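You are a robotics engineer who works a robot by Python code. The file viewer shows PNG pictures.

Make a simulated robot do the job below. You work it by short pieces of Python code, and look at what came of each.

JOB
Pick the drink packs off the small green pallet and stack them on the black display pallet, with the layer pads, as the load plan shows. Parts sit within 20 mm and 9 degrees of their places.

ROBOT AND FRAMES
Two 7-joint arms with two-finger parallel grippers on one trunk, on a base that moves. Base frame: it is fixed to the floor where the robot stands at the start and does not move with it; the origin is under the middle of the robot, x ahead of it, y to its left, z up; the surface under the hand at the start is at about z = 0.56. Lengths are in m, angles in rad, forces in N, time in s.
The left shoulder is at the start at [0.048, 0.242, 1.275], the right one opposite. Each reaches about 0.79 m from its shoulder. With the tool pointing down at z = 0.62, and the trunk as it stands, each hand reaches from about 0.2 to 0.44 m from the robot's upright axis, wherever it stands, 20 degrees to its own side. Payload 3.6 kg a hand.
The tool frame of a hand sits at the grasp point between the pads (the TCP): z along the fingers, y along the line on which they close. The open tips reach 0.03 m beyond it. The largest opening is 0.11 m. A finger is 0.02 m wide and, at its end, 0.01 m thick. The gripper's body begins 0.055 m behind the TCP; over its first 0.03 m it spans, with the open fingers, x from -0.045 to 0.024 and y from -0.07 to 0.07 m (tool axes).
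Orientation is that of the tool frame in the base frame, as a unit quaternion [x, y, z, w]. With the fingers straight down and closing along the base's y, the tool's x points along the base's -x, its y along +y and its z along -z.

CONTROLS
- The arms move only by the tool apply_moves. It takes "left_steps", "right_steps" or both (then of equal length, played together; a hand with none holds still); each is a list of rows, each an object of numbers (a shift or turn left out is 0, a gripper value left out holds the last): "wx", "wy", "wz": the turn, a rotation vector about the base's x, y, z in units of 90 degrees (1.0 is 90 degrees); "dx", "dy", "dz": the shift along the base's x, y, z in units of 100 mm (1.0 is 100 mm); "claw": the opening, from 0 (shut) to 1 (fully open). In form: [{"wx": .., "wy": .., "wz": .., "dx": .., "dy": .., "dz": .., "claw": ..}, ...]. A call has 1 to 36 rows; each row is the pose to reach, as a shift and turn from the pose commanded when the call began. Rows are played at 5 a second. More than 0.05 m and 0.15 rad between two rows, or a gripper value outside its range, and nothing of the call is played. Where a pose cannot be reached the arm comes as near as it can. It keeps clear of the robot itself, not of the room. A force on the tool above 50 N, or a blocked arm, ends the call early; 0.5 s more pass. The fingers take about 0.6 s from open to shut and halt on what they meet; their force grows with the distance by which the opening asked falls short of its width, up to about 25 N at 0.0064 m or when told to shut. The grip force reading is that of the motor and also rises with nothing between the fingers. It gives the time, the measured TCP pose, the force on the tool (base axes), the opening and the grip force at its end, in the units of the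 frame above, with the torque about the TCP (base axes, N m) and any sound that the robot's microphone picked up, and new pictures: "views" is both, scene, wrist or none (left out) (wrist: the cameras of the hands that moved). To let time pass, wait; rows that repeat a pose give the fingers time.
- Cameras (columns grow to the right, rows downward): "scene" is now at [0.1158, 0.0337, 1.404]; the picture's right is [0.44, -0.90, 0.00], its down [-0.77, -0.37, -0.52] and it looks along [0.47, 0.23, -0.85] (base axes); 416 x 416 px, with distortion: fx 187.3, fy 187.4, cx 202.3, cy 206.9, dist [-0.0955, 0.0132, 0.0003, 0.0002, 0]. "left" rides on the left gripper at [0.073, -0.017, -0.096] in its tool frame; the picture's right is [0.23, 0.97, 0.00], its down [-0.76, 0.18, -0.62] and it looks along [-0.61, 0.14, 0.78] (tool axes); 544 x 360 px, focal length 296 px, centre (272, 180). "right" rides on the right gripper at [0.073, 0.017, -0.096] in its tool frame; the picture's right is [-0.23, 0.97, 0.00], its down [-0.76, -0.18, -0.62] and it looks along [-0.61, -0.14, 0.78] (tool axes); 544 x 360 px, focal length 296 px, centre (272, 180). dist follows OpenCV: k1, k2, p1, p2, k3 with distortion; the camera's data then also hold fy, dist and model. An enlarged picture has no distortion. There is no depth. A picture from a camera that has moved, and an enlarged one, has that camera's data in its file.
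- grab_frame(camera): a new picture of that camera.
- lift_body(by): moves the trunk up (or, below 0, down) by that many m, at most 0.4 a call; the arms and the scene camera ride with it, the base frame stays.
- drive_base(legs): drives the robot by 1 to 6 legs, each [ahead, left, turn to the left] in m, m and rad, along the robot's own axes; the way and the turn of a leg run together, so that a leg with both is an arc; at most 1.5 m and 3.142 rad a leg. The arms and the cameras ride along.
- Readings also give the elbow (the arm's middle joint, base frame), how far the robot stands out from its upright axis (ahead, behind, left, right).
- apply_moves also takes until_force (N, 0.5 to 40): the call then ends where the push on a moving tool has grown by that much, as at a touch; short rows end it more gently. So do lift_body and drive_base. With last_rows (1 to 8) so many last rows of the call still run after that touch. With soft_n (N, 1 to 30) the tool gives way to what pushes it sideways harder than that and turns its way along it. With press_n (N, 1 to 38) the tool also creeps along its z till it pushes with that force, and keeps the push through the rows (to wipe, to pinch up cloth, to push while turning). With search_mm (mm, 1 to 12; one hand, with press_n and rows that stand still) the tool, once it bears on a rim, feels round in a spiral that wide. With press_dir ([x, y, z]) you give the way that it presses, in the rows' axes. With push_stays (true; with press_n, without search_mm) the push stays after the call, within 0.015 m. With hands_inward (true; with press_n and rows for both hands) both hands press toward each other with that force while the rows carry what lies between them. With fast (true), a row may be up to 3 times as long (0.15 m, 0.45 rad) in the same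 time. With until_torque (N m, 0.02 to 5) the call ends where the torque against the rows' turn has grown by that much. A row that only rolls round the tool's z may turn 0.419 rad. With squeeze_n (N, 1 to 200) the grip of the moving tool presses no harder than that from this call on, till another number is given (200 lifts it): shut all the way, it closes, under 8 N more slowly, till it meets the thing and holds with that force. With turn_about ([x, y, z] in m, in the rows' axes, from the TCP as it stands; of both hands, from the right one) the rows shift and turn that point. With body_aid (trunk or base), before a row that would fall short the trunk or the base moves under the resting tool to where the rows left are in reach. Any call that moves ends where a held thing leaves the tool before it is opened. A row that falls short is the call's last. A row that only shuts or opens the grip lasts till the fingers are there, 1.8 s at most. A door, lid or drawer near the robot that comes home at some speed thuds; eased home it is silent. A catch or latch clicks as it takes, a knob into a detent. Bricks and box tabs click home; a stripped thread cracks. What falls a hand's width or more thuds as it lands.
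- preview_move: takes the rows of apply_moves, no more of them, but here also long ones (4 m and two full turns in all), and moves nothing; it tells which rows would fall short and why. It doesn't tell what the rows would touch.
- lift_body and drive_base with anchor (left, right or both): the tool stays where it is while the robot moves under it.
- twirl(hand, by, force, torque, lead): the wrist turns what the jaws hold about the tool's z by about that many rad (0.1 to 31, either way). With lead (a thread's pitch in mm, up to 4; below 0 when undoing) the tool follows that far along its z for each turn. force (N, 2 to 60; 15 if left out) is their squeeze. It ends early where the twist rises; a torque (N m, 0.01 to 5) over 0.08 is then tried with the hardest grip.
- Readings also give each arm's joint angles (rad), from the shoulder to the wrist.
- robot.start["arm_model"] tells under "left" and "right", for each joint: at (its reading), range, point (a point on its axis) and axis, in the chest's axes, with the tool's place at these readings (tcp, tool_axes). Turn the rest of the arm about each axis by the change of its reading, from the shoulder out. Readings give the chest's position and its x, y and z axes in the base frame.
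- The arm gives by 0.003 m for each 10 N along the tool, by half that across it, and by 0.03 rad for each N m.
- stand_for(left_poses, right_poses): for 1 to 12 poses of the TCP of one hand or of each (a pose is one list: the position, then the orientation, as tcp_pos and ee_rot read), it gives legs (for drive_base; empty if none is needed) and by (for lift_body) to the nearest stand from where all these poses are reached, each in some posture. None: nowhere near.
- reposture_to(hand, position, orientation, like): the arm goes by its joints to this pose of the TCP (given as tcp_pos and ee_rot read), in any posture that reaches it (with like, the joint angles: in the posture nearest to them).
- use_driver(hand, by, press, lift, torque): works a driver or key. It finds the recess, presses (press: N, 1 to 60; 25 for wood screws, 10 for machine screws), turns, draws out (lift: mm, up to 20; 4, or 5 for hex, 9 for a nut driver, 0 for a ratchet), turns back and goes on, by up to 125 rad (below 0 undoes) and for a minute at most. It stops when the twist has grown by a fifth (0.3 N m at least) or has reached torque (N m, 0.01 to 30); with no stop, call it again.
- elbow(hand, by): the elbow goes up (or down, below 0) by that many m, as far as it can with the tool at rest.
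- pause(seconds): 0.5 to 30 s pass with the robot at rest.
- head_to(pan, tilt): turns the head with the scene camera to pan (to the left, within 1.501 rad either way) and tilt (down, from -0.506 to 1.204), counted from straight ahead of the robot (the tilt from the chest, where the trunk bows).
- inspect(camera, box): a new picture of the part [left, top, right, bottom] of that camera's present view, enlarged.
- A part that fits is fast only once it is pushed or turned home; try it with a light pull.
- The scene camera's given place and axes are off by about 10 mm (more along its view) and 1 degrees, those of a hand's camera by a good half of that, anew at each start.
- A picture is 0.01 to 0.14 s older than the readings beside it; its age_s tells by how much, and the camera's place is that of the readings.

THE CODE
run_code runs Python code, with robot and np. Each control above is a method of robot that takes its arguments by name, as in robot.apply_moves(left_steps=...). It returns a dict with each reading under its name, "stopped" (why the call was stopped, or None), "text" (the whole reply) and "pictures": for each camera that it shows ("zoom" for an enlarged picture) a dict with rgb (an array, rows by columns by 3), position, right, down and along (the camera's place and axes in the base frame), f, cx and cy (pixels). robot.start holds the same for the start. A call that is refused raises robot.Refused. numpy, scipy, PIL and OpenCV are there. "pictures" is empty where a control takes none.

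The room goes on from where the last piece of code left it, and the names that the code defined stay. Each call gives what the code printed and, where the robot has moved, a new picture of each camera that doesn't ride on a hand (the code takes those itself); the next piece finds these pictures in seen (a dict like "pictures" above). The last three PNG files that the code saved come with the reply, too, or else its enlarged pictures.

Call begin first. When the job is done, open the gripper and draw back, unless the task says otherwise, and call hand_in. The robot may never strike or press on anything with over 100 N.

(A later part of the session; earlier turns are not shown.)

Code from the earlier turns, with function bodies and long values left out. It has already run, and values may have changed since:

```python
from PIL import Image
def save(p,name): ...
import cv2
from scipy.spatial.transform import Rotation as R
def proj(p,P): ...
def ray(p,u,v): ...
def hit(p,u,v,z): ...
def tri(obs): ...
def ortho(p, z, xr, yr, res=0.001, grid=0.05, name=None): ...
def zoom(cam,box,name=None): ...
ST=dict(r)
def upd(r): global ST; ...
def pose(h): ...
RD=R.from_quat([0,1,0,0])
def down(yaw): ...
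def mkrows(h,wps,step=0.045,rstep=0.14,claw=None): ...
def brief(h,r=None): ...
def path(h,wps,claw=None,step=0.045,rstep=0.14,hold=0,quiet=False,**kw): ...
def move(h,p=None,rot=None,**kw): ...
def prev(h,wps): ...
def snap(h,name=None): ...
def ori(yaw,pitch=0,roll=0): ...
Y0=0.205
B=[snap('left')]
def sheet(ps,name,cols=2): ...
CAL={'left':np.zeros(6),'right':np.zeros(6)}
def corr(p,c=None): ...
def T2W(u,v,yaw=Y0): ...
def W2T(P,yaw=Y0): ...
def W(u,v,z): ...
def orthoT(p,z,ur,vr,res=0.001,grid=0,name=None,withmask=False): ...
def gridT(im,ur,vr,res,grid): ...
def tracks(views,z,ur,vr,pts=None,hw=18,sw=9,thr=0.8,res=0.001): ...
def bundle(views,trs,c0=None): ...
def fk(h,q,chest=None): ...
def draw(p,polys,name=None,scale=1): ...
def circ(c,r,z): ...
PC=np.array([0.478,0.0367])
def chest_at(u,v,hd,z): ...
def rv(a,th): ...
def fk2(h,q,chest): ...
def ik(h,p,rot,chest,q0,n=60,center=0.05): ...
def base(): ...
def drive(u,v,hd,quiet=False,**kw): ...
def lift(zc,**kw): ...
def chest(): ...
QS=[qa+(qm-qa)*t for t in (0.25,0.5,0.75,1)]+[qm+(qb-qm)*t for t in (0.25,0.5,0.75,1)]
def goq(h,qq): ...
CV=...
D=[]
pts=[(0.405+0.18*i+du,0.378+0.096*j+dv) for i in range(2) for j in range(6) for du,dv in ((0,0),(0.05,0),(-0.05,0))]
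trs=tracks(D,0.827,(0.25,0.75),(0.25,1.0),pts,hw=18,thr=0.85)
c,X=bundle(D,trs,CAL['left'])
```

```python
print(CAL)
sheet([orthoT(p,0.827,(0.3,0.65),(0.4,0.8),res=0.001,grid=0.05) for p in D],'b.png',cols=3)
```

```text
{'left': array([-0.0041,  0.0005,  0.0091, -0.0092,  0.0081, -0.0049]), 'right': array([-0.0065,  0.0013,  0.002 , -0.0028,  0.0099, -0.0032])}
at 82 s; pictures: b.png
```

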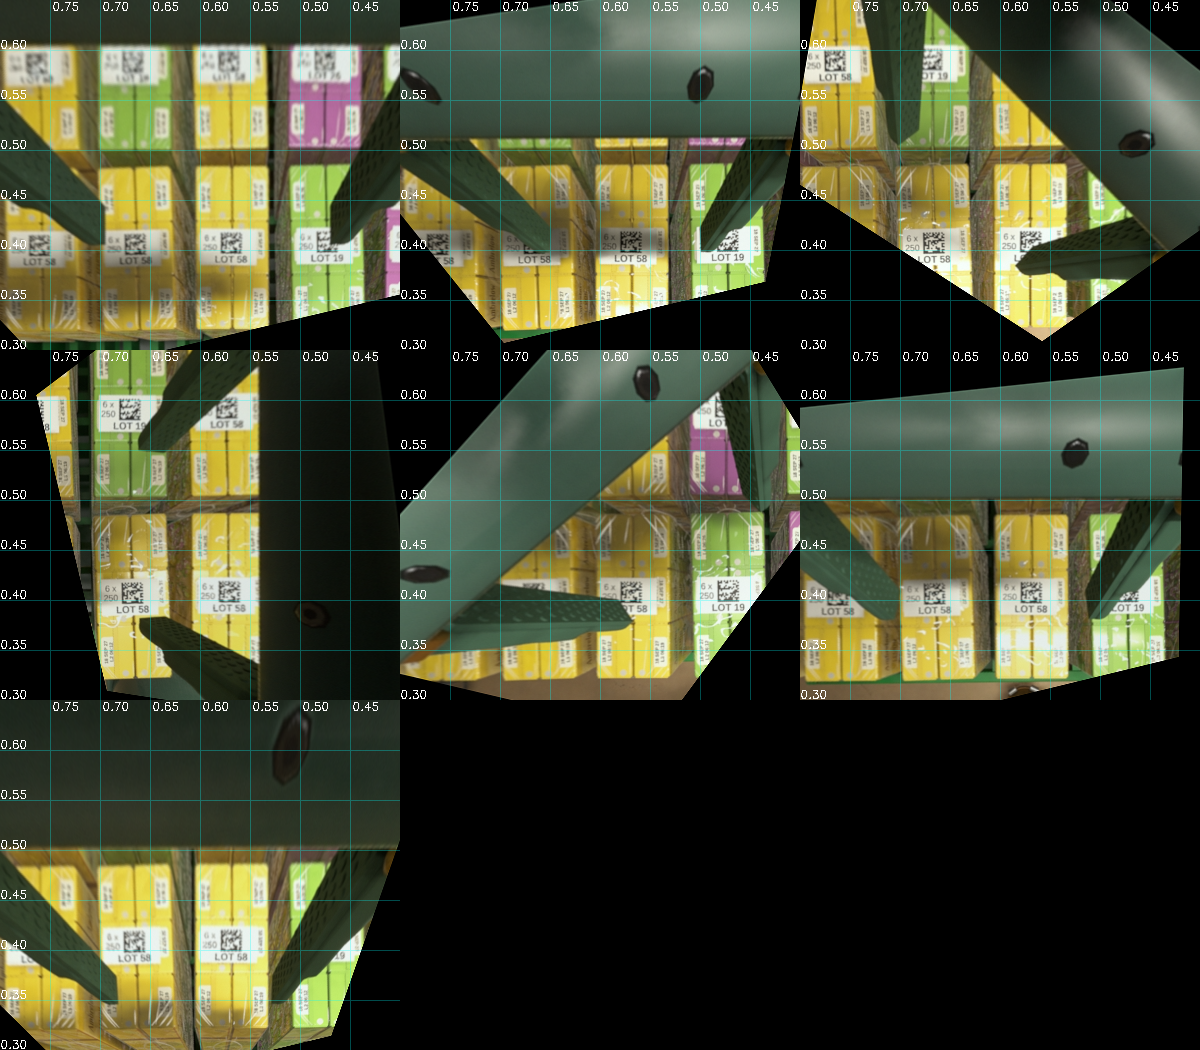

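```python
def hp(im,s1=0.8,s2=4):
    g=np.log(im.astype(np.float32).mean(-1)+20); return cv2.GaussianBlur(g,(0,0),s1)-cv2.GaussianBlur(g,(0,0),s2)
def tracks(views,z,ur,vr,pts=None,hw=18,sw=7,thr=0.6,res=0.001):
    O=[orthoT(p,z,ur,vr,res,withmask=True) for p in views]
    G=[hp(o[0]) for o in O]
    out=[]
    for (u,v) in pts:
        r_=int(round((ur[1]-u)/res)); c=int(round((vr[1]-v)/res)); k=hw+sw
        ok=[i for i,o in enumerate(O) if r_-k>=0 and c-k>=0 and o[1][r_-hw-3:r_+hw+4,c-hw-3:c+hw+4].min()>0]
        if len(ok)<2: continue
        P=O[0][2][r_,c]; ok.sort(key=lambda i:np.linalg.norm(views[i]['position']-P))
        ref=ok[0]; T=G[ref][r_-hw:r_+hw+1,c-hw:c+hw+1]
        obs=[(ref,*proj(corr(views[ref]),P))]
        for i in ok[1:]:
            S=cv2.matchTemplate(G[i][r_-k:r_+k+1,c-k:c+k+1],T,cv2.TM_CCOEFF_NORMED)
            a_,b_=np.unravel_index(S.argmax(),S.shape)
            if S.max()<thr or min(a_,b_)==0 or max(a_,b_)>=2*sw: continue
            da=0.5*(S[a_-1,b_]-S[a_+1,b_])/(S[a_-1,b_]-2*S[a_,b_]+S[a_+1,b_]); db=0.5*(S[a_,b_-1]-S[a_,b_+1])/(S[a_,b_-1]-2*S[a_,b_]+S[a_,b_+1])
            Q=W(ur[1]-(r_+a_+da-sw)*res,vr[1]-(c+b_+db-sw)*res,z)
            obs.append((i,*proj(corr(views[i]),Q)))
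        if len(obs)>1: out.append((P,obs))
    return out
pts=[(0.405+0.18*i+du,0.378+0.096*j+dv) for i in range(2) for j in range(6) for du,dv in ((0,0),(0.055,0.02),(0.055,-0.02),(-0.055,0.02),(-0.055,-0.02))]
trs=tracks(D+B,0.827,(0.25,0.75),(0.25,1.0),pts,hw=14)
print([len(t[1]) for t in trs])
c,X=bundle(D+B,trs,CAL['left']); print(W2T(X)[:,2].round(4))
```

```text
[2, 2, 2, 2, 4, 8, 4, 4, 3, 10, 11, 11, 9, 8, 9, 6, 10, 8, 7, 5, 4, 5, 4, 4, 2, 3, 2, 2, 2, 2, 7, 5, 3, 7, 5, 2, 4, 6, 2, 3, 3]
rms0 0.97 rms 0.55 n 202
cal [-0.0061  0.0015  0.0069 -0.0103  0.0108 -0.0014] sd [0.0002 0.0001 0.0003 0.0005 0.0006 0.0005]
[0.8291 0.8257 0.8277 0.8295 0.8285 0.8285 0.8266 0.8282 0.8287 0.8302 0.829  0.829  0.8283 0.8287 0.8302 0.8293 0.8287 0.8276 0.8287 0.8291 0.8277 0.8289
 0.8277 0.8275 0.8246 0.8287 0.8325 0.8278 0.8279 0.8281 0.8283 0.8291 0.83   0.828  0.828  0.8314 0.827  0.8296 0.8288 0.8295 0.8282]
at 82 s; pictures: none, as the robot has not moved
```

```python
CAL['left']=c.copy(); ZT=0.8287
from scipy.ndimage import map_coordinates
from scipy.optimize import minimize
import warnings; warnings.filterwarnings('ignore')
def composite(views,z,ur,vr,res=0.001):
    O=[orthoT(p,z,ur,vr,res,withmask=True) for p in views]
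    S=np.stack([np.where(o[1][...,None]>0,o[0].astype(np.float32),np.nan) for o in O])
    return np.nan_to_num(np.nanmedian(S,0)).astype(np.uint8), np.max([o[1] for o in O],0)
PL,PW=0.165,0.074
def rect(u,v,a,L=None,Wd=None):
    L=L or PL; Wd=Wd or PW
    d=np.array([np.cos(a),np.sin(a)]); n=np.array([-d[1],d[0]]); c=np.array([u,v])
    return np.array([c+s*L/2*d+t*Wd/2*n for s,t in ((1,1),(1,-1),(-1,-1),(-1,1),(1,1))])
def fitrect(im,mk,ur,vr,res,u,v,a,L=None,Wd=None,free=False,rng=0.008):
    L=L or PL; Wd=Wd or PW
    g=cv2.GaussianBlur(np.log(im.astype(np.float32).max(-1)+15),(0,0),0.0007/res); mk=cv2.erode(mk,np.ones((5,5),np.uint8)).astype(np.float32)
    def smp(I,P): return map_coordinates(I,[(ur[1]-P[:,0])/res,(vr[1]-P[:,1])/res],order=1)
    def sc(x,parts=False):
        l,w=(x[3],x[4]) if len(x)>3 else (L,Wd)
        d=np.array([np.cos(x[2]),np.sin(x[2])]); n=np.array([-d[1],d[0]]); c=np.array(x[:2]); o=[]
        for e,hh,t,ht in ((n,w/2,d,l/2),(-n,w/2,d,l/2),(d,l/2,n,w/2),(-d,l/2,n,w/2)):
            P=c+e*hh+np.outer(np.linspace(-ht+0.004,ht-0.004,40),t)
            ok=(smp(mk,P)>0.99); df=np.clip(smp(g,P-e*0.0012)-smp(g,P+e*0.0012),-0.1,0.5)
            o.append((df*ok).mean())
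        return o if parts else -sum(o)
    best=min(((sc([u+du,v+dv,a+da]),u+du,v+dv,a+da) for du in np.arange(-rng,rng+1e-6,0.002) for dv in np.arange(-rng,rng+1e-6,0.002) for da in (-0.03,0,0.03)))
    x0=np.array(list(best[1:])+([L,Wd] if free else [])); S=np.diag([0.001,0.001,0.01,0.002,0.002][:len(x0)])
    s=minimize(sc,x0,method='Nelder-Mead',options=dict(initial_simplex=np.vstack([x0,x0+S]),xatol=1e-4,fatol=1e-4))
    return s.x,np.round(sc(s.x,True),2)
def drawrect(im,ur,vr,res,P,col=(255,0,0)):
    pp=np.stack([(vr[1]-P[:,1])/res,(ur[1]-P[:,0])/res],-1); cv2.polylines(im,[np.int32(np.round(pp*16))],False,col,1,cv2.LINE_AA,4)
ur,vr,res=(0.28,0.72),(0.3,0.95),0.0006
im,mk=composite(D+B,ZT,ur,vr,res); im2=im.copy()
for i in range(2):
    for j in range(6):
        x,s=fitrect(im,mk,ur,vr,res,0.404+0.181*i,0.377+0.096*j,0.01,free=True); print(i,j,x,s); drawrect(im2,ur,vr,res,rect(*x))
Image.fromarray(im2).save('o1.png')
```

```text
0 0 [ 0.4084  0.3766 -0.0202  0.1612  0.0747] [0.43 0.41 0.33 0.11]
0 1 [0.4064 0.4735 0.0204 0.1634 0.0725] [0.45 0.48 0.45 0.3 ]
0 2 [0.4056 0.5693 0.0001 0.1644 0.0726] [0.44 0.48 0.4  0.29]
0 3 [0.4051 0.6654 0.0344 0.1639 0.0728] [0.35 0.29 0.39 0.29]
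0 4 [0.4047 0.7613 0.012  0.1633 0.0731] [0.31 0.19 0.27 0.2 ]
0 5 [ 0.4036  0.857  -0.0135  0.1642  0.0741] [0.36 0.15 0.36 0.17]
1 0 [0.5888 0.3792 0.0107 0.1647 0.0735] [0.46 0.31 0.26 0.44]
1 1 [ 0.5883  0.4752 -0.0063  0.1647  0.0721] [0.26 0.33 0.22 0.36]
1 2 [0.5875 0.571  0.0231 0.1649 0.0734] [0.3  0.3  0.01 0.29]
1 3 [0.5868 0.6668 0.0001 0.1644 0.0732] [0.34 0.38 0.35 0.3 ]
1 4 [0.5859 0.7634 0.0378 0.1647 0.0734] [0.13 0.27 0.19 0.24]
1 5 [ 0.5861  0.8589 -0.0018  0.1653  0.0725] [0.26 0.08 0.05 0.22]
at 82 s; pictures: o1.png
```

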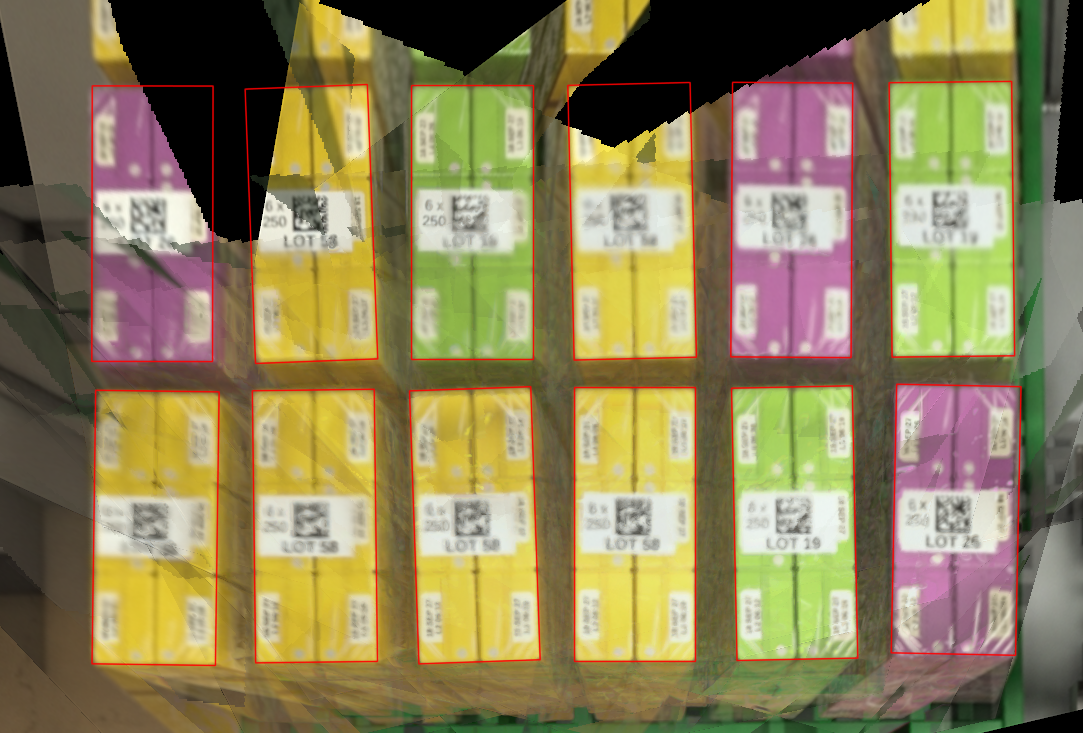

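```python
PL,PW=0.1645,0.0735
SRC={}
for i in range(2):
    for j in range(6):
        x,s=fitrect(im,mk,ur,vr,res,0.4072-0.0007*j+0.182*i,0.3774+0.096*j+0.0016*i,0.01,rng=0.002); SRC[i,j]=x
print(SRC)
p=corr(D[5]); tp,tr_=D[5]['tcp'],D[5]['rot']
ys=np.arange(-0.09,0.09,0.0002); zs=np.arange(-0.06,0.04,0.0002); Yy,Zz=np.meshgrid(ys,zs)
P=tp+tr_.apply(np.stack([np.full_like(Yy,0.01),Yy,Zz],-1).reshape(-1,3)).reshape(Yy.shape+(3,))
uv=proj(p,P).astype(np.float32)-0.5; o=cv2.remap(p['rgb'],uv[...,0],uv[...,1],cv2.INTER_CUBIC)
o=np.clip(o*1.5,0,255).astype(np.uint8)
for y in np.arange(-0.085,0.09,0.01): cv2.line(o,(int((y+0.09)/0.0002),0),(int((y+0.09)/0.0002),500),(255,0,0),1); cv2.putText(o,'%d'%round(y*1000),(int((y+0.09)/0.0002),10),0,0.4,(255,255,255))
for z in np.arange(-0.05,0.04,0.01): cv2.line(o,(0,int((z+0.06)/0.0002)),(900,int((z+0.06)/0.0002)),(255,0,0),1); cv2.putText(o,'%d'%round(z*1000),(440,int((z+0.06)/0.0002)),0,0.4,(255,255,255))
Image.fromarray(o).save('o1.png')
```

```text
{(0, 0): array([ 0.4069,  0.3768, -0.0142]), (0, 1): array([0.4066, 0.4734, 0.0185]), (0, 2): array([0.4056, 0.5694, 0.    ]), (0, 3): array([0.4051, 0.6655, 0.0356]), (0, 4): array([0.4047, 0.7613, 0.0128]), (0, 5): array([ 0.4035,  0.8571, -0.0129]), (1, 0): array([0.5887, 0.3792, 0.0107]), (1, 1): array([ 0.5883,  0.4754, -0.0092]), (1, 2): array([0.5873, 0.571 , 0.0222]), (1, 3): array([0.5867, 0.667 , 0.    ]), (1, 4): array([0.5857, 0.7635, 0.0414]), (1, 5): array([ 0.5856,  0.8583, -0.0089])}
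at 82 s; pictures: o1.png
```

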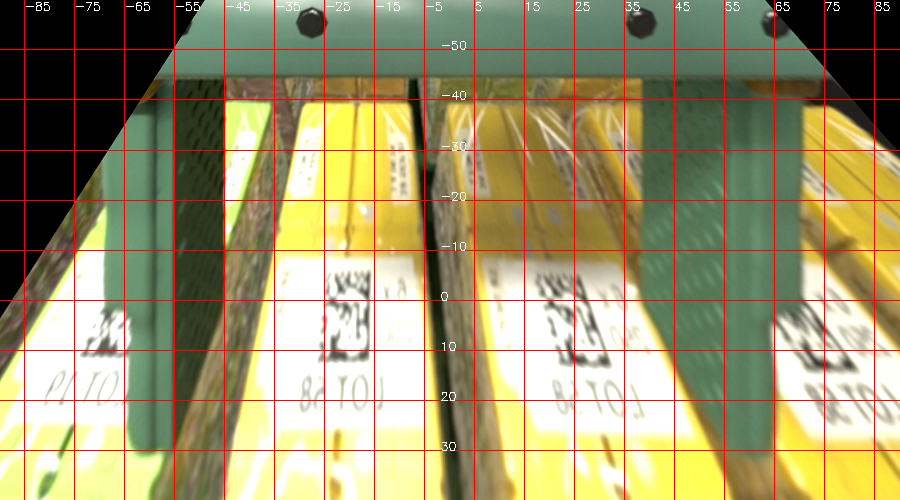

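```python
def tcpT(h='left'):
    p,r_=pose(h); e=(R.from_euler('z',-Y0)*r_*RD.inv()).as_euler('xyz'); return W2T(p),e
def settle(h,p,rot,tol=0.0008,n=2,**kw):
    for _ in range(n):
        if np.linalg.norm(pose(h)[0]-p)<tol and (pose(h)[1]*rot.inv()).magnitude()<0.006: break
        move(h,p,rot,hold=2,quiet=True,**kw)
def locate(pics,u,v,a,z,name=None,rng=0.008,others=()):
    ur=(u-0.16,u+0.16); vr=(v-0.2,v+0.2); res=0.0006
    im,mk=composite(pics,z,ur,vr,res); x,s=fitrect(im,mk,ur,vr,res,u,v,a,rng=rng)
    drawrect(im,ur,vr,res,rect(*x))
    for o in others: drawrect(im,ur,vr,res,rect(*o),(0,255,255))
    if name: Image.fromarray(im).save(name)
    return x,s,im
OPEN=0.086/0.11
u,v,a=SRC[0,2]
move('left',W(u-0.01,v,ZT+0.09),ori(Y0+a),hold=3); p1=snap('left')
x,s,_=locate([p1],u,v,a,ZT,'o1.png'); print(x,s,SRC[0,2])
move('left',W(u,v,ZT+0.045),ori(Y0+a),claw=OPEN,hold=3); settle('left',W(u,v,ZT+0.045),ori(Y0+a)); print(tcpT(),ST['left_gripper_width']); p2=snap('left','l.png')
```

```text
left t=83 pos [0.271  0.638  0.9199] rpy [-0.1  0.2 11.8] F [0.6, -0.2, 0.7] M [-0.01, 0.02, 0.02] w 0.11 g 0.2 stop: None
[ 0.4058  0.5695 -0.0036] [0.33 0.4  0.44 0.  ] [0.4056 0.5694 0.    ]
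left t=84 pos [0.2818 0.6412 0.8707] rpy [-0.3 -0.3 11.7] F [-0.3, 0.2, -0.2] M [-0.03, 0.02, 0.0] w 0.0858 g 0.1 stop: None
(array([0.4062, 0.5692, 0.8757]), array([ 0.004 , -0.0004,  0.0013])) 0.0858
at 86 s; pictures: scene, o1.png, l.png
```

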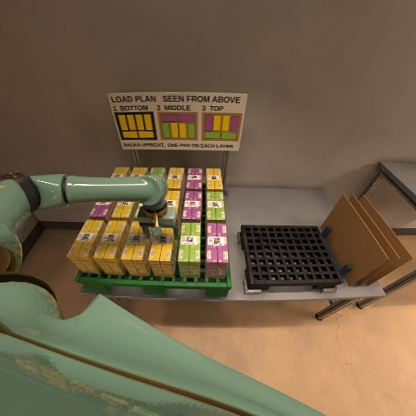

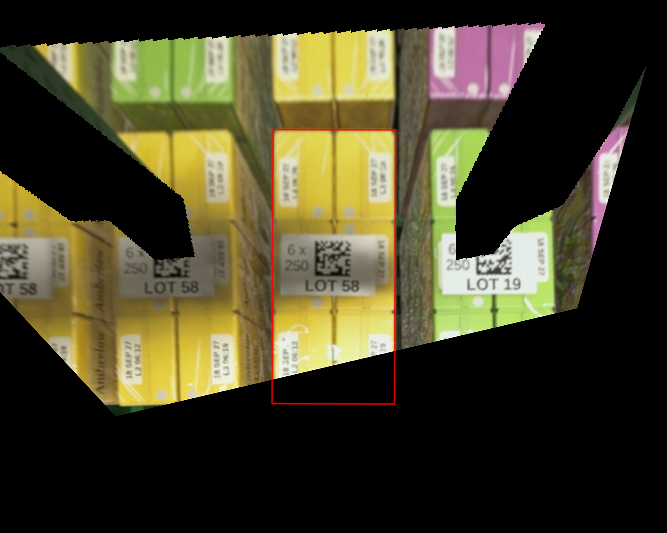

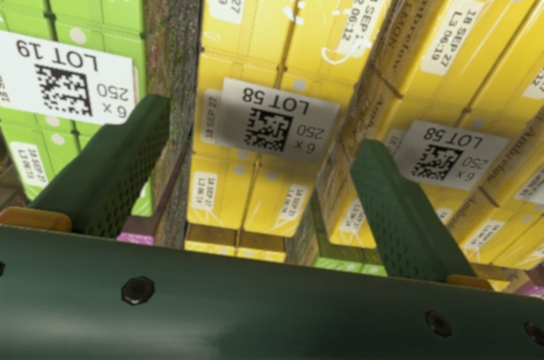

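```python
r=move('left',W(u,v,ZT-0.001),ori(Y0+a),step=0.01,hold=2,until_force=8)
assert r['stopped'] is None
r=upd(robot.apply_moves(left_steps=[{'claw':0.0}]*3)); brief('left'); g0=snap('left')
r=move('left',W(u,v,ZT+0.022),ori(Y0+a),step=0.005,hold=3); g1=snap('left')
r=upd(robot.pause(seconds=3)); brief('left'); print(r['left_mean force']); g2=snap('left')
sheet([g0,g1,g2],'l.png')
```

```text
left t=88 pos [0.2793 0.6398 0.8286] rpy [-0.1  0.1 11.9] F [1.3, -1.0, 0.4] M [0.05, 0.02, -0.02] w 0.0857 g 0.0 stop: None
left t=89 pos [0.2793 0.6395 0.8283] rpy [-0.1  0.1 11.7] F [0.2, -3.2, 0.5] M [0.01, -0.01, 0.05] w 0.0748 g 24.7 stop: None
left t=92 pos [0.2811 0.6412 0.8498] rpy [-0.1  0.4 11.7] F [0.1, 0.3, -16.3] M [-0.06, 0.04, -0.01] w 0.0748 g 25.1 stop: None
left t=95 pos [0.2811 0.6413 0.8497] rpy [-0.1  0.4 11.7] F [-0.8, 0.4, -16.6] M [-0.04, 0.01, 0.0] w 0.0748 g 24.7 stop: None
[-0.04, 0.03, -15.89]
at 95 s; pictures: scene, l.png
```

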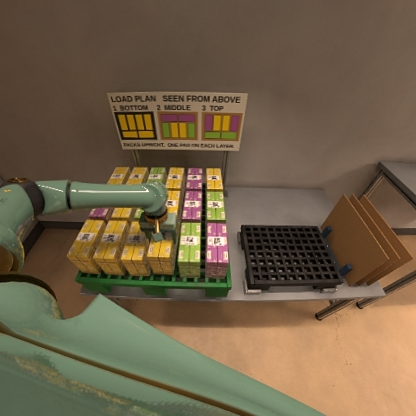

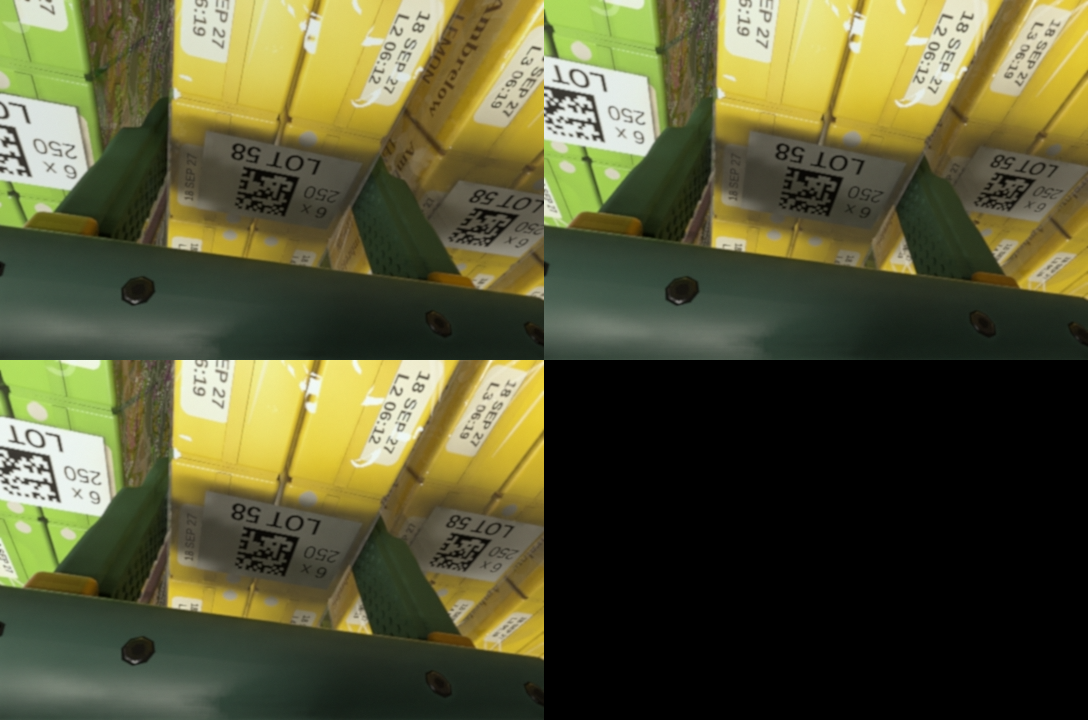

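```python
def hitU(p,px,py,u0):
    p=corr(p); d=W2T(ray(p,px,py)); o=W2T(p['position']); return o+d*(u0-o[0])/d[0]
print(hitU(B[0],258,110,0.3229),hitU(B[0],258,143,0.3229),hitU(B[0],325,111,0.3225),hitU(B[1],250,58,0.3234))
def slip(p0,p1):
    a0=hp(p0['rgb'],1,6); a1=hp(p1['rgb'],1,6); T=a0[140:225,215:325]
    S=cv2.matchTemplate(a1[110:240,185:355],T,cv2.TM_CCOEFF_NORMED); i,j=np.unravel_index(S.argmax(),S.shape); return int(j-30),int(i-30),round(float(S.max()),2)
print(slip(g0,g1),slip(g0,g2))
r=move('left',W(u,v,ZT+0.18),ori(Y0+a),step=0.02,hold=2); g3=snap('left'); print(slip(g0,g3), ST['left_joint angles'])
z1=zoom('scene',[90,150,250,310],'z1.png')
```

```text
[0.3229 0.6614 0.7031] [0.3229 0.6639 0.7995] [0.3225 0.7634 0.7031] [0.3234 0.5653 0.7025]
(0, 0, 1.0) (0, 0, 1.0)
left t=97 pos [0.281  0.6386 1.009 ] rpy [-0.4 -0.3 11.8] F [0.0, 0.8, -15.9] M [0.01, 0.02, -0.02] w 0.0748 g 25.2 stop: None
(0, 0, 0.99) [1.323, 1.173, -1.29, 2.065, 2.054, -1.934, 1.916]
at 97 s; pictures: scene, z1.png
```

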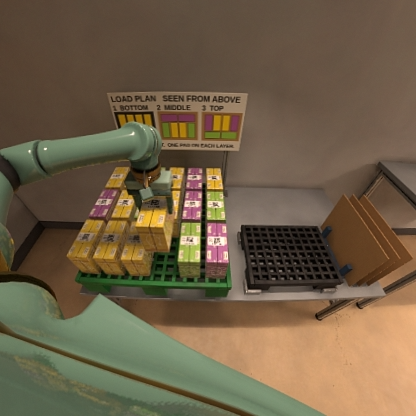

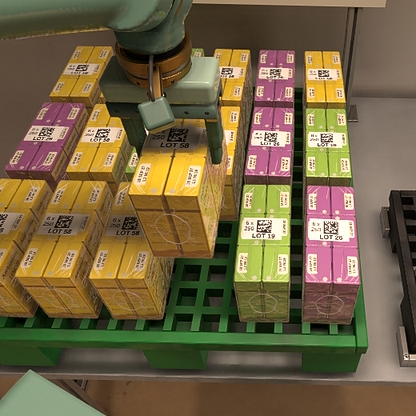

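```python
PH=0.126; ZP=0.655
drive(-0.13,-0.15,-0.4); g4=snap('left'); print(slip(g0,g4)); brief('left')
ud,vd,ad=PC[0]-0.088,PC[1]-0.088,-np.pi/2
wp=[(W(ud,vd,0.98),ori(Y0+ad)),(W(ud,vd,0.78),None)]
print(prev('left',wp))
move('left',W(ud,vd,0.98),ori(Y0+ad),step=0.02,rstep=0.1,hold=2)
move('left',W(ud,vd,ZP+PH+0.03),ori(Y0+ad),step=0.02,hold=2); g5=snap('left','l.png'); print(slip(g0,g5),ST['left_joint angles'])
robot.head_to(pan=0.45,tilt=0.85)
z1=zoom('scene',[120,130,300,310],'z1.png')
```

```text
base [-0.1305 -0.1497 -0.402 ] t=101 stop: None out [0.46, 0.325, 0.589, 0.574]
(0, 0, 0.99)
left t=101 pos [0.3625 0.0581 1.0098] rpy [-0.4 -0.4 12.6] F [-0.6, -0.6, -16.3] M [0.0, 0.04, 0.01] w 0.0748 g 24.9 stop: None
every row is in reach
left t=104 pos [0.391  0.0298 0.9794] rpy [ -0.1   0.1 -77.9] F [1.0, 0.3, -15.8] M [0.07, 0.03, 0.02] w 0.0748 g 25.2 stop: None
left t=107 pos [0.3915 0.0288 0.8111] rpy [  0.    0.2 -78.4] F [0.0, 0.7, -15.9] M [0.02, -0.02, 0.02] w 0.0748 g 25.0 stop: None
(0, 0, 0.97) [0.838, 0.846, -1.161, 1.621, 1.51, -1.616, 0.03]
at 108 s; pictures: scene, l.png, z1.png
```

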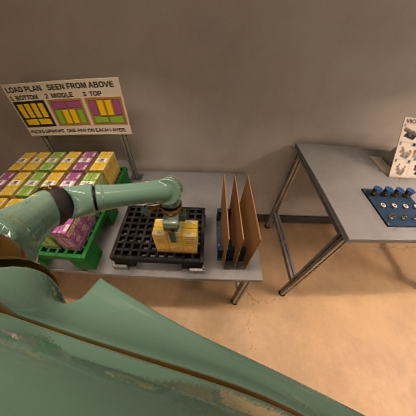

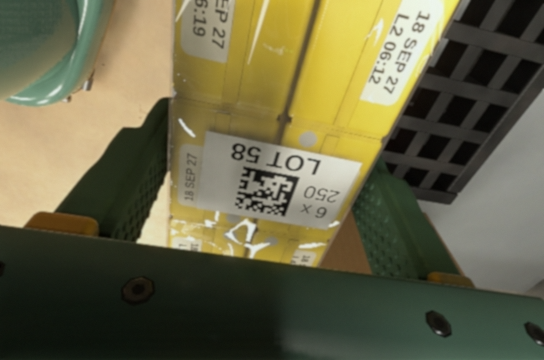

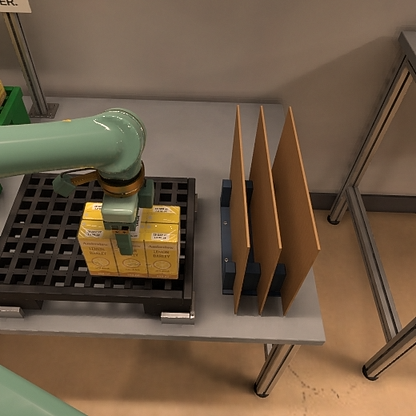

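```python
print('corner',W2T(hit(corr(g5),455,203,0.655)),'expected',PC+[0.15,-0.2])
settle('left',W(ud,vd,ZP+PH+0.02),ori(Y0+ad)); print(tcpT())
r=move('left',W(ud,vd,ZP+PH-0.02),ori(Y0+ad),step=0.003,until_force=10); print(r['text'][:300]); print(tcpT())
r=upd(robot.pause(seconds=0.5)); print(r['left_mean force'])
```

```text
corner [ 0.6299 -0.1587  0.655 ] expected [ 0.628  -0.1633]
(array([ 0.39  , -0.0515,  0.801 ]), array([-0.0006, -0.0056, -1.5732]))
left t=111 pos [0.3926 0.0259 0.7887] rpy [ -0.1   0.2 -78.6] F [-0.6, 0.0, -13.6] M [-0.14, -0.05, 0.0] w 0.0748 g 24.9 stop: stopped in row 7 (left hand): the force on the tool changed by as much as was asked; the commanded pose now lies on the row's line, as far along as the tool got
clock: 111.2
left_tcp_pos: [0.3926, 0.0259, 0.7887]
left_ee_rot: [0.633, 0.774, 0.001, -0.002]
left_force: [-0.6, 0.0, -13.6]
left_moment: [-0.14, -0.05, 0.0]
left_gripper_width: 0.0748
left_grip_force: 24.9
left_joint angles: [0.81, 0.81, -1.166, 1.555, 1.461, -1.564, -0.012]
left_elbow: [0.2001, 0
(array([ 0.3897, -0.0546,  0.7887]), array([-0.001 ,  0.0044, -1.576 ]))
[-0.86, 0.0, -13.59]
at 112 s; pictures: scene
```

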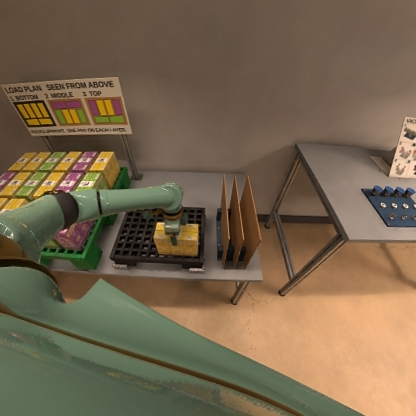

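```python
move('left',W(ud,vd,0.795),ori(Y0+ad),step=0.005,hold=2); settle('left',W(ud,vd,0.794),ori(Y0+ad)); print(tcpT())
r=move('left',W(ud,vd,0.7845),ori(Y0+ad),step=0.002,hold=3); print(tcpT(),r['left_mean force'])
```

```text
left t=112 pos [0.3924 0.0305 0.7944] rpy [  0.3  -0.  -78.1] F [0.2, 0.0, -15.6] M [0.02, 0.0, -0.05] w 0.0748 g 25.5 stop: None
(array([ 0.3896, -0.0514,  0.7937]), array([ 0.0003,  0.0028, -1.5676]))
left t=116 pos [0.3921 0.029  0.7881] rpy [ -0.1   0.1 -78.1] F [0.0, 1.0, -5.9] M [0.33, 0.18, 0.08] w 0.0748 g 25.6 stop: None
(array([ 0.3898, -0.0514,  0.7881]), array([-0.0013,  0.0016, -1.5676])) [-1.13, 0.6, -5.62]
at 116 s; pictures: scene
```

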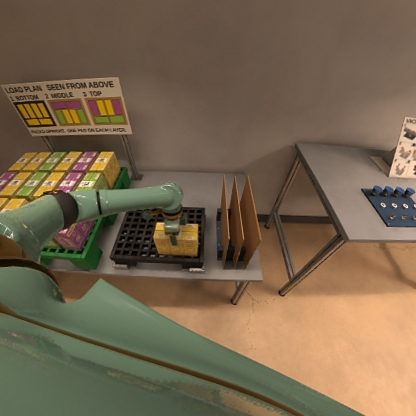

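```python
def nudge(h,du=0,dv=0,dz=0,n=1,hold=2,**kw):
    d=W(du,dv,dz)*10
    rows=[dict(dx=float(d[0]*i/n),dy=float(d[1]*i/n),dz=float(d[2]*i/n)) for i in range(1,n+1)]
    return upd(robot.apply_moves(**{h+'_steps':rows+[rows[-1]]*hold},**kw))
def claw(h,w,n=3,**kw): return upd(robot.apply_moves(**{h+'_steps':[{'claw':float(w/0.11)}]*n},**kw))
r=nudge('left',dz=-0.002); print(tcpT(),r['left_mean force'],r['left_moment'])
r=claw('left',0.0805); brief('left'); print(tcpT())
r=nudge('left',dz=0.05,n=4); brief('left')
move('left',W(ud,vd+0.03,0.91),ori(Y0+ad),claw=1,hold=3); e1=snap('left')
move('left',W(0.36,0.03,0.93),ori(Y0,0.1),hold=3); e2=snap('left')
move('left',W(0.42,0.12,0.93),ori(Y0-0.3,0.1),hold=3); e3=snap('left')
sheet([e1,e2,e3],'l.png')
```

```text
(array([ 0.3898, -0.0514,  0.7881]), array([ 0.0016,  0.0013, -1.5676])) [0.81, 1.37, -0.31] [-0.41, -0.07, -0.07]
left t=119 pos [0.3901 0.0285 0.788 ] rpy [  0.1   0.2 -78.1] F [1.1, -0.1, -0.4] M [-0.01, -0.03, 0.0] w 0.0804 g 0.1 stop: None
(array([ 0.3877, -0.0515,  0.788 ]), array([ 0.0018,  0.0041, -1.5689]))
left t=120 pos [0.3923 0.0293 0.8319] rpy [  0.5  -0.3 -78.1] F [-0.3, 0.3, -0.2] M [-0.04, -0.02, 0.01] w 0.0804 g 0.1 stop: None
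left t=121 pos [0.3861 0.0559 0.9118] rpy [ -0.3   0.2 -78.7] F [-0.6, -0.3, -0.5] M [-0.03, 0.02, 0.0] w 0.1095 g 0.1 stop: None
left t=124 pos [0.348  0.1046 0.9291] rpy [-0.1  6.  11.8] F [0.6, -0.3, 0.1] M [0.01, -0.02, -0.01] w 0.1095 g 0.1 stop: None
left t=126 pos [0.387  0.2038 0.9305] rpy [ 0.2  5.6 -5.3] F [0.4, -0.5, -0.3] M [0.01, 0.0, 0.02] w 0.1095 g 0.1 stop: None
at 126 s; pictures: scene, l.png
```

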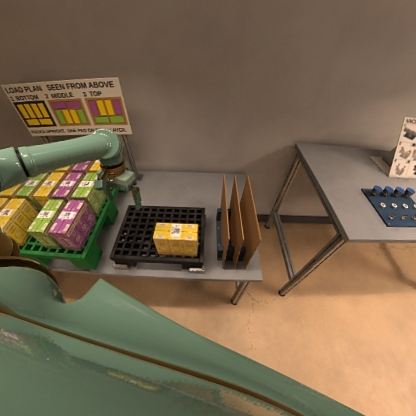

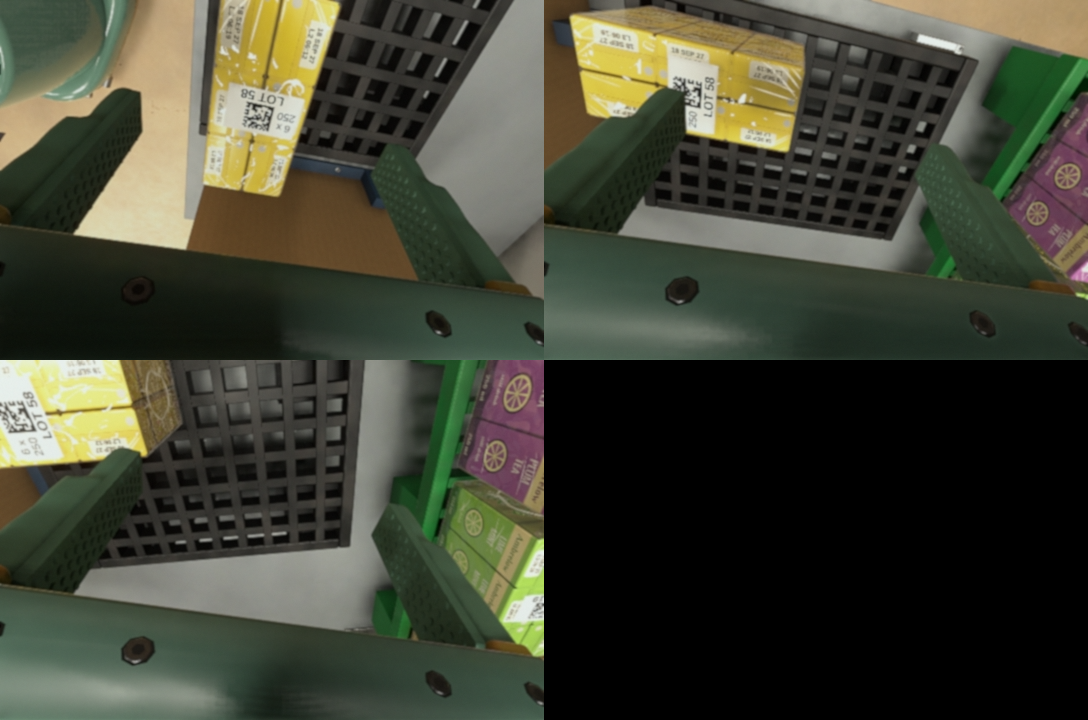

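```python
Z1=0.7887
x,s,_=locate([e1,e2,e3],ud,vd,ad,Z1); print(x,s,'wanted',ud,vd,ad)
print(W2T(tri([(corr(e2),891-544,240),(corr(e3),350,546-360)])[0]))
ur,vr,res=(0.28,0.68),(-0.22,0.3),0.0006
outs=[]
for p in (e1,e2,e3):
    im=orthoT(p,0.659,ur,vr,res); im=np.clip(im*1.6,0,255).astype(np.uint8); drawrect(im,ur,vr,res,rect(PC[0],PC[1],0,0.3,0.4)); outs.append(im)
Image.fromarray(outs[1]).save('o1.png'); Image.fromarray(outs[0]).save('o2.png'); Image.fromarray(outs[2]).save('o3.png')
```

```text
[ 0.3885 -0.0548 -1.5655] [0.5  0.29 0.49 0.49] wanted 0.39 -0.05129999999999999 -1.5707963267948966
[0.6284 0.2407 0.6468]
at 126 s; pictures: o1.png, o2.png, o3.png
```

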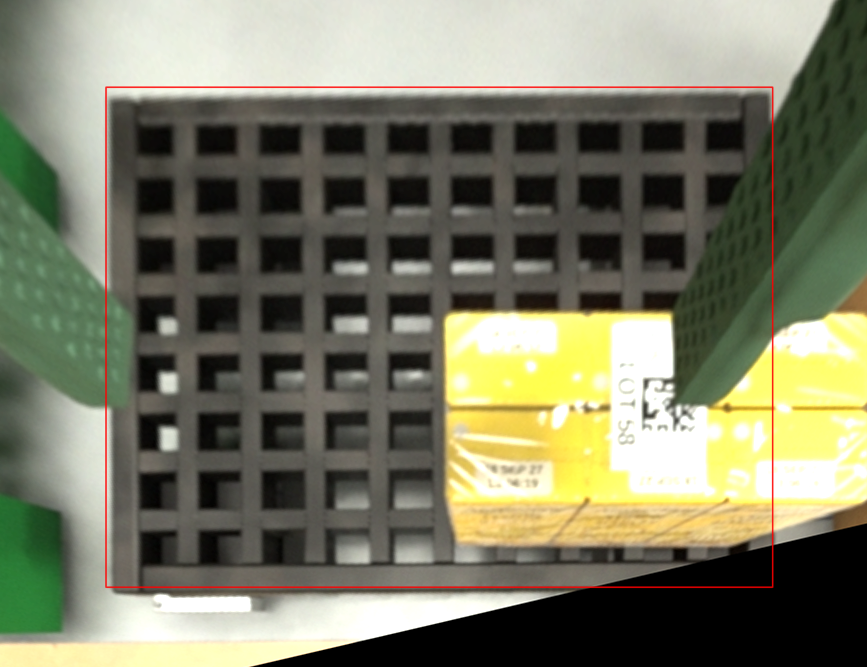

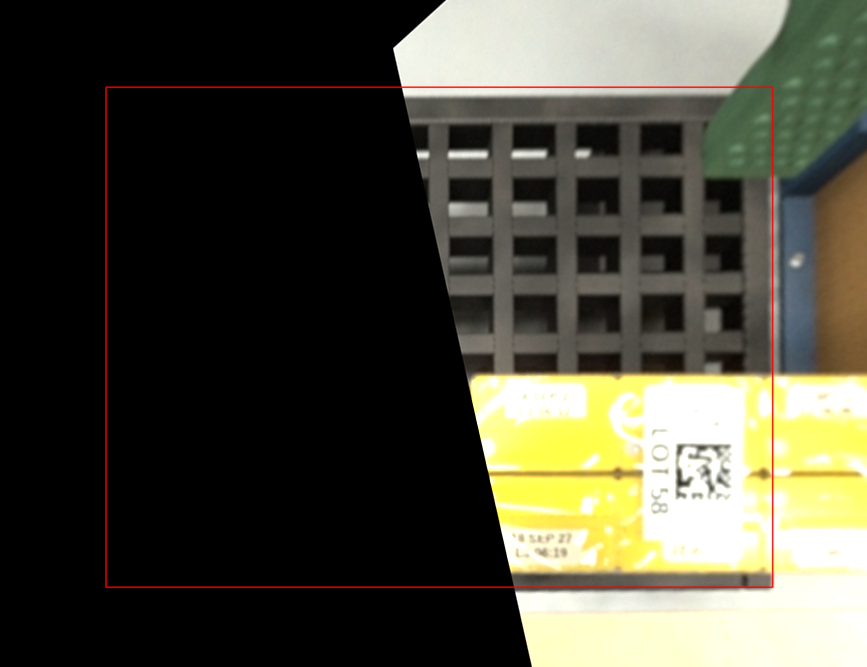

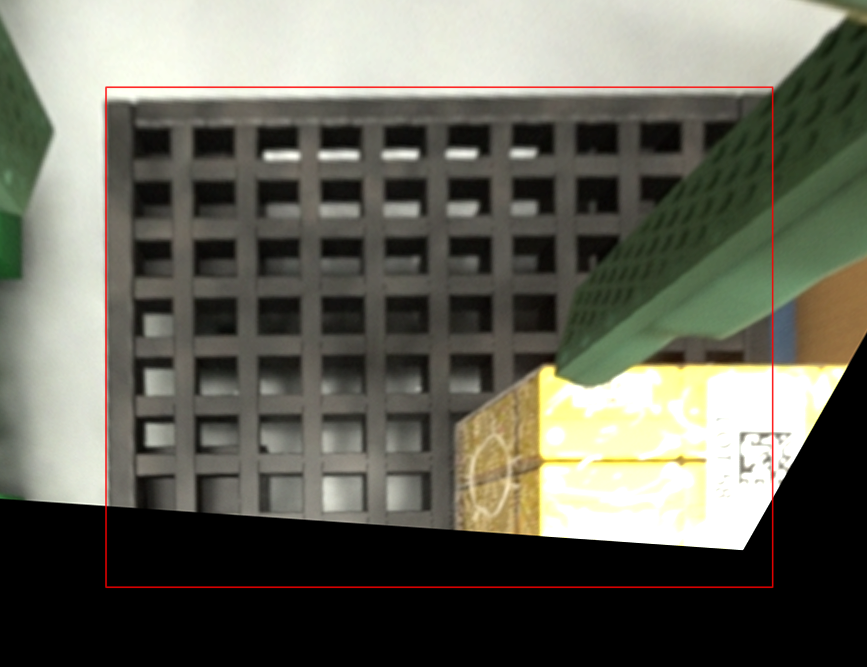

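```python
PC=np.array([0.476,0.0365]); PLACED={1:[np.array([0.3885,-0.0548,-1.5655])],2:[],3:[]}
HELD={}
def chk(r,what):
    if r is not None and r['stopped']: print(r['text']); raise RuntimeError(what+': '+r['stopped'])
def mv(p,rot,**kw):
    kw.setdefault('quiet',True); kw.setdefault('hold',2)
    r=move('left',p,rot,**kw); chk(r,'move')
    if np.linalg.norm(pose('left')[0]-p)>0.008: raise RuntimeError('short')
    return r
def hover(key):
    u,v,a=SRC[key]
    z=tcpT()[0][2]
    mv(W(u-0.02,v,max(z,ZT+0.09)),ori(Y0+a),claw=1,hold=0)
    mv(W(u-0.02,v,ZT+0.09),ori(Y0+a),hold=3); p1=snap('left')
    x,s,im=locate([p1],u,v,a,ZT,'o1.png'); print('pack',key,x,s,'map',SRC[key])
    assert np.abs(x-SRC[key])[:2].max()<0.004 and abs(x[2]-a)<0.04 and s[0]+s[1]>0.3
    SRC[key]=(x+SRC[key])/2
def grasp(key,zc,pitch=0.0,gz=0.003):
    u,v,a=SRC[key]; rot=ori(Y0+a,pitch)
    mv(W(u,v,ZT+0.042),rot,claw=OPEN,hold=3); settle('left',W(u,v,ZT+0.042),rot)
    chk(move('left',W(u,v,ZT+gz),rot,step=0.008,hold=2,until_force=8,quiet=True),'descent')
    settle('left',W(u,v,ZT+gz),rot,tol=0.0013,n=1,until_force=8)
    r=claw('left',0); t,e=tcpT()
    assert 0.071<r['left_gripper_width']<0.079, r['left_gripper_width']
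    HELD.update(key=key,du=u-t[0],dz=t[2]-ZT,pitch=pitch,g0=snap('left'))
    r=mv(W(u,v,ZT+0.025),rot,step=0.005,hold=3); f=r['left_mean force']
    print(' grip w',r['left_gripper_width'],'du %.4f dz %.4f'%(HELD['du'],HELD['dz']),'F',f,'slip',slip(HELD['g0'],snap('left')))
    assert -18<f[2]<-14
    if zc: 
        mv(W(u,v,zc),rot,step=0.02); print(' up',slip(HELD['g0'],snap('left')))
def standfor(u,v,hd=-0.4,reach=0.40,side=0.10,umax=0.04):
    sh=np.array([0.05*np.cos(hd)-0.242*np.sin(hd),0.05*np.sin(hd)+0.242*np.cos(hd)])
    return min(u-reach-sh[0],umax),v+side-sh[1],hd
def place(layer,du,dv,a,zt,zc):
    ud,vd=PC+[du,dv]; rot=ori(Y0+a,HELD['pitch'])
    ut,vt=ud-HELD['du']*np.cos(a),vd-HELD['du']*np.sin(a); zt_=zt+HELD['dz']
    mv(W(ut,vt,zc),rot,step=0.02,rstep=0.1)
    sl=slip(HELD['g0'],snap('left')); print(' over place, slip',sl); assert max(abs(sl[0]),abs(sl[1]))<=4
    mv(W(ut,vt,zt_+0.148),rot,step=0.015); settle('left',W(ut,vt,zt_+0.148),rot,tol=0.0015,n=1)
    for dz in (0.07,0.04,0.008):
        chk(move('left',W(ut,vt,zt_+dz),rot,step=0.008,hold=1,until_force=7,quiet=True),'lowering')
    settle('left',W(ut,vt,zt_+0.007),rot)
    r=move('left',W(ut,vt,zt_-0.003),rot,step=0.002,hold=3,quiet=True); chk(r,'set'); f=r['left_mean force'][2]
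    for _ in range(6):
        if f>-2.5: break
        r=nudge('left',dz=max(-0.003,f*0.0003)); f=r['left_mean force'][2]
    t,e=tcpT(); print(' down at',t,'top',round(t[2]-HELD['dz'],4),'F',r['left_mean force'],'M',r['left_moment'])
    assert f>-2.5
    r=claw('left',0.0805); print(' opened',r['left_gripper_width'],r['left_force'])
    t,e=tcpT(); chk(move('left',W(ut,vt,t[2]+0.04),rot,step=0.008,hold=1,until_force=8,quiet=True),'retreat')
    d=np.array([np.cos(a),np.sin(a)])
    mv(W(ut-0.04*d[0],vt-0.04*d[1],zt+0.12),ori(Y0+a,0.05),claw=1,hold=3); p=snap('left')
    x,s,_=locate([p],ud,vd,a,zt,'o2.png',others=PLACED[layer]); PLACED[layer].append(x)
    print(' placed: off mm',((x[:2]-[ud,vd])*1000).round(1),'deg %.1f'%np.degrees(x[2]-a),s,'t=%.0f'%ST['clock'])
    del SRC[HELD['key']]; HELD.clear()
del SRC[0,2]
t,e=tcpT(); mv(W(0.40,0.0,1.0),ori(Y0))
chk(drive(*standfor(*SRC[0,3][:2])),'drive')
hover((0,3)); grasp((0,3),1.005)
```

```text
base [-0.1445  0.5496 -0.396 ] t=132 stop: None out [0.484, 0.281, 0.587, 0.576]
pack (0, 3) [0.4034 0.6647 0.0261] [0.37 0.4  0.49 0.  ] map [0.4051 0.6655 0.0356]
 grip w 0.0751 du 0.0001 dz 0.0004 F [0.04, 0.08, -15.47] slip (0, 0, 1.0)
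 up (0, 0, 0.99)
at 145 s; pictures: scene, o1.png
```

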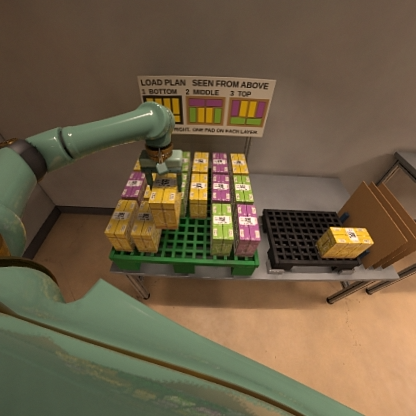

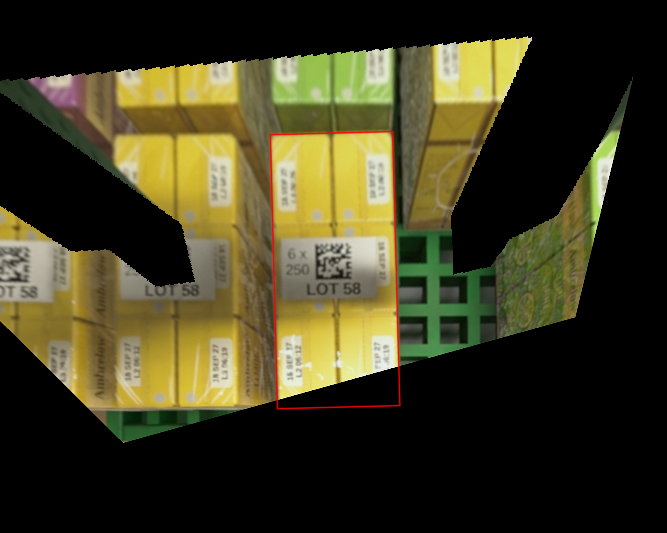

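```python
chk(drive(*standfor(PC[0]-0.088,PC[1]+0.087)),'drive')
place(1,-0.088,0.087,-np.pi/2,Z1,1.0)
```

```text
base [-0.1523  0.0214 -0.399 ] t=148 stop: None out [0.516, 0.288, 0.566, 0.575]
 over place, slip (0, 0, 0.96)
 down at [0.3885 0.1239 0.7895] top 0.7891 F [2.72, 0.13, -1.53] M [0.24, 0.05, 0.02]
 opened 0.0806 [0.4, -0.2, -0.3]
 placed: off mm [-1.2 -2.3] deg 0.1 [0.5  0.5  0.48 0.41] t=170
at 170 s; pictures: scene, o2.png
```

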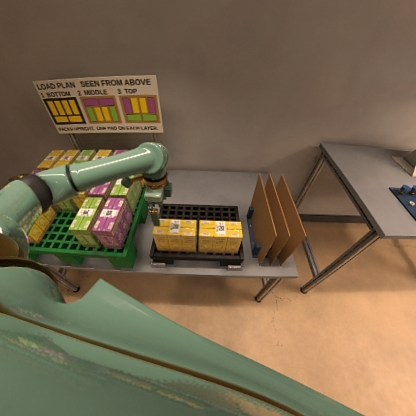

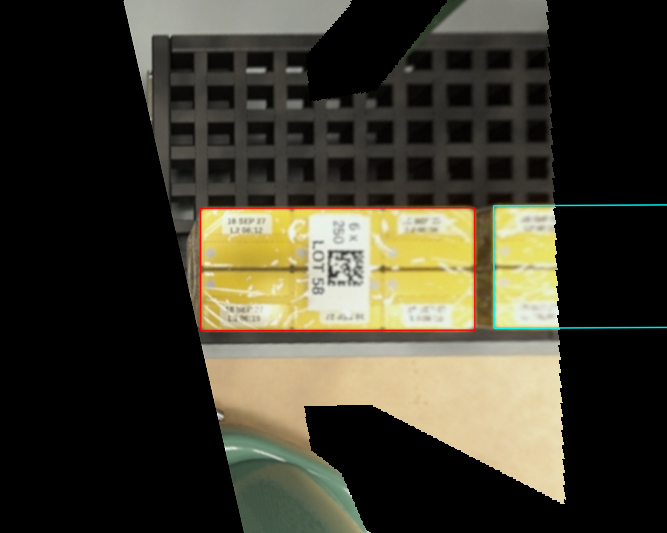

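```python
def fetch(key,zc):
    t,e=tcpT(); b=base()
    mv(W(t[0],t[1],zc),ori(Y0+e[2]),hold=0)
    mv(W(b[0]+0.54,b[1]+0.10,zc),ori(Y0),hold=0)
    chk(drive(*standfor(*SRC[key][:2])),'drive')
    hover(key); grasp(key,zc)
def deliver(layer,du,dv,a,zt,zc):
    chk(drive(*standfor(PC[0]+du,PC[1]+dv)),'drive')
    place(layer,du,dv,a,zt,zc)
fetch((0,4),1.005); deliver(1,0.044,-0.1365,0,Z1,1.0)
```

```text
base [-0.136   0.6503 -0.401 ] t=178 stop: None out [0.512, 0.304, 0.564, 0.575]
pack (0, 4) [0.4035 0.7613 0.0086] [0.35 0.42 0.4  0.  ] map [0.4047 0.7613 0.0128]
 grip w 0.0747 du -0.0008 dz 0.0021 F [-0.22, 0.29, -15.74] slip (0, 0, 1.0)
 up (0, 0, 0.99)
base [-0.01   -0.1985 -0.404 ] t=196 stop: None out [0.507, 0.319, 0.569, 0.575]
 over place, slip (0, 0, 0.98)
 down at [ 0.5199 -0.1001  0.791 ] top 0.7889 F [1.42, 1.12, -2.21] M [0.01, 0.32, -0.13]
 opened 0.0808 [0.0, 0.4, -0.3]
  !! short by [ 0.0001 -0.0018 -0.0059]
clock: 212.8
left_tcp_pos: [0.5303, 0.0063, 0.8252]
left_ee_rot: [-0.101, 0.995, 0.0, 0.0]
left_force: [0.3, -0.1, 0.7]
left_moment: [0.02, 0.0, -0.02]
left_gripper_width: 0.0808
left_grip_force: 0.1
left_joint angles: [0.937, 0.878, -1.253, 1.632, 1.567, -1.592, 1.606]
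left_elbow: [0.3456, 0.2116, 1.0958]
right_tcp_pos: [0.087, -0.7371, 1.0562]
right_ee_rot: [0.75, 0.661, 0.0, 0.0]
right_force: [
 placed: off mm [ 0.2 -1.2] deg 0.5 [0.39 0.42 0.17 0.42] t=214
at 214 s; pictures: scene, o1.png, o2.png
```

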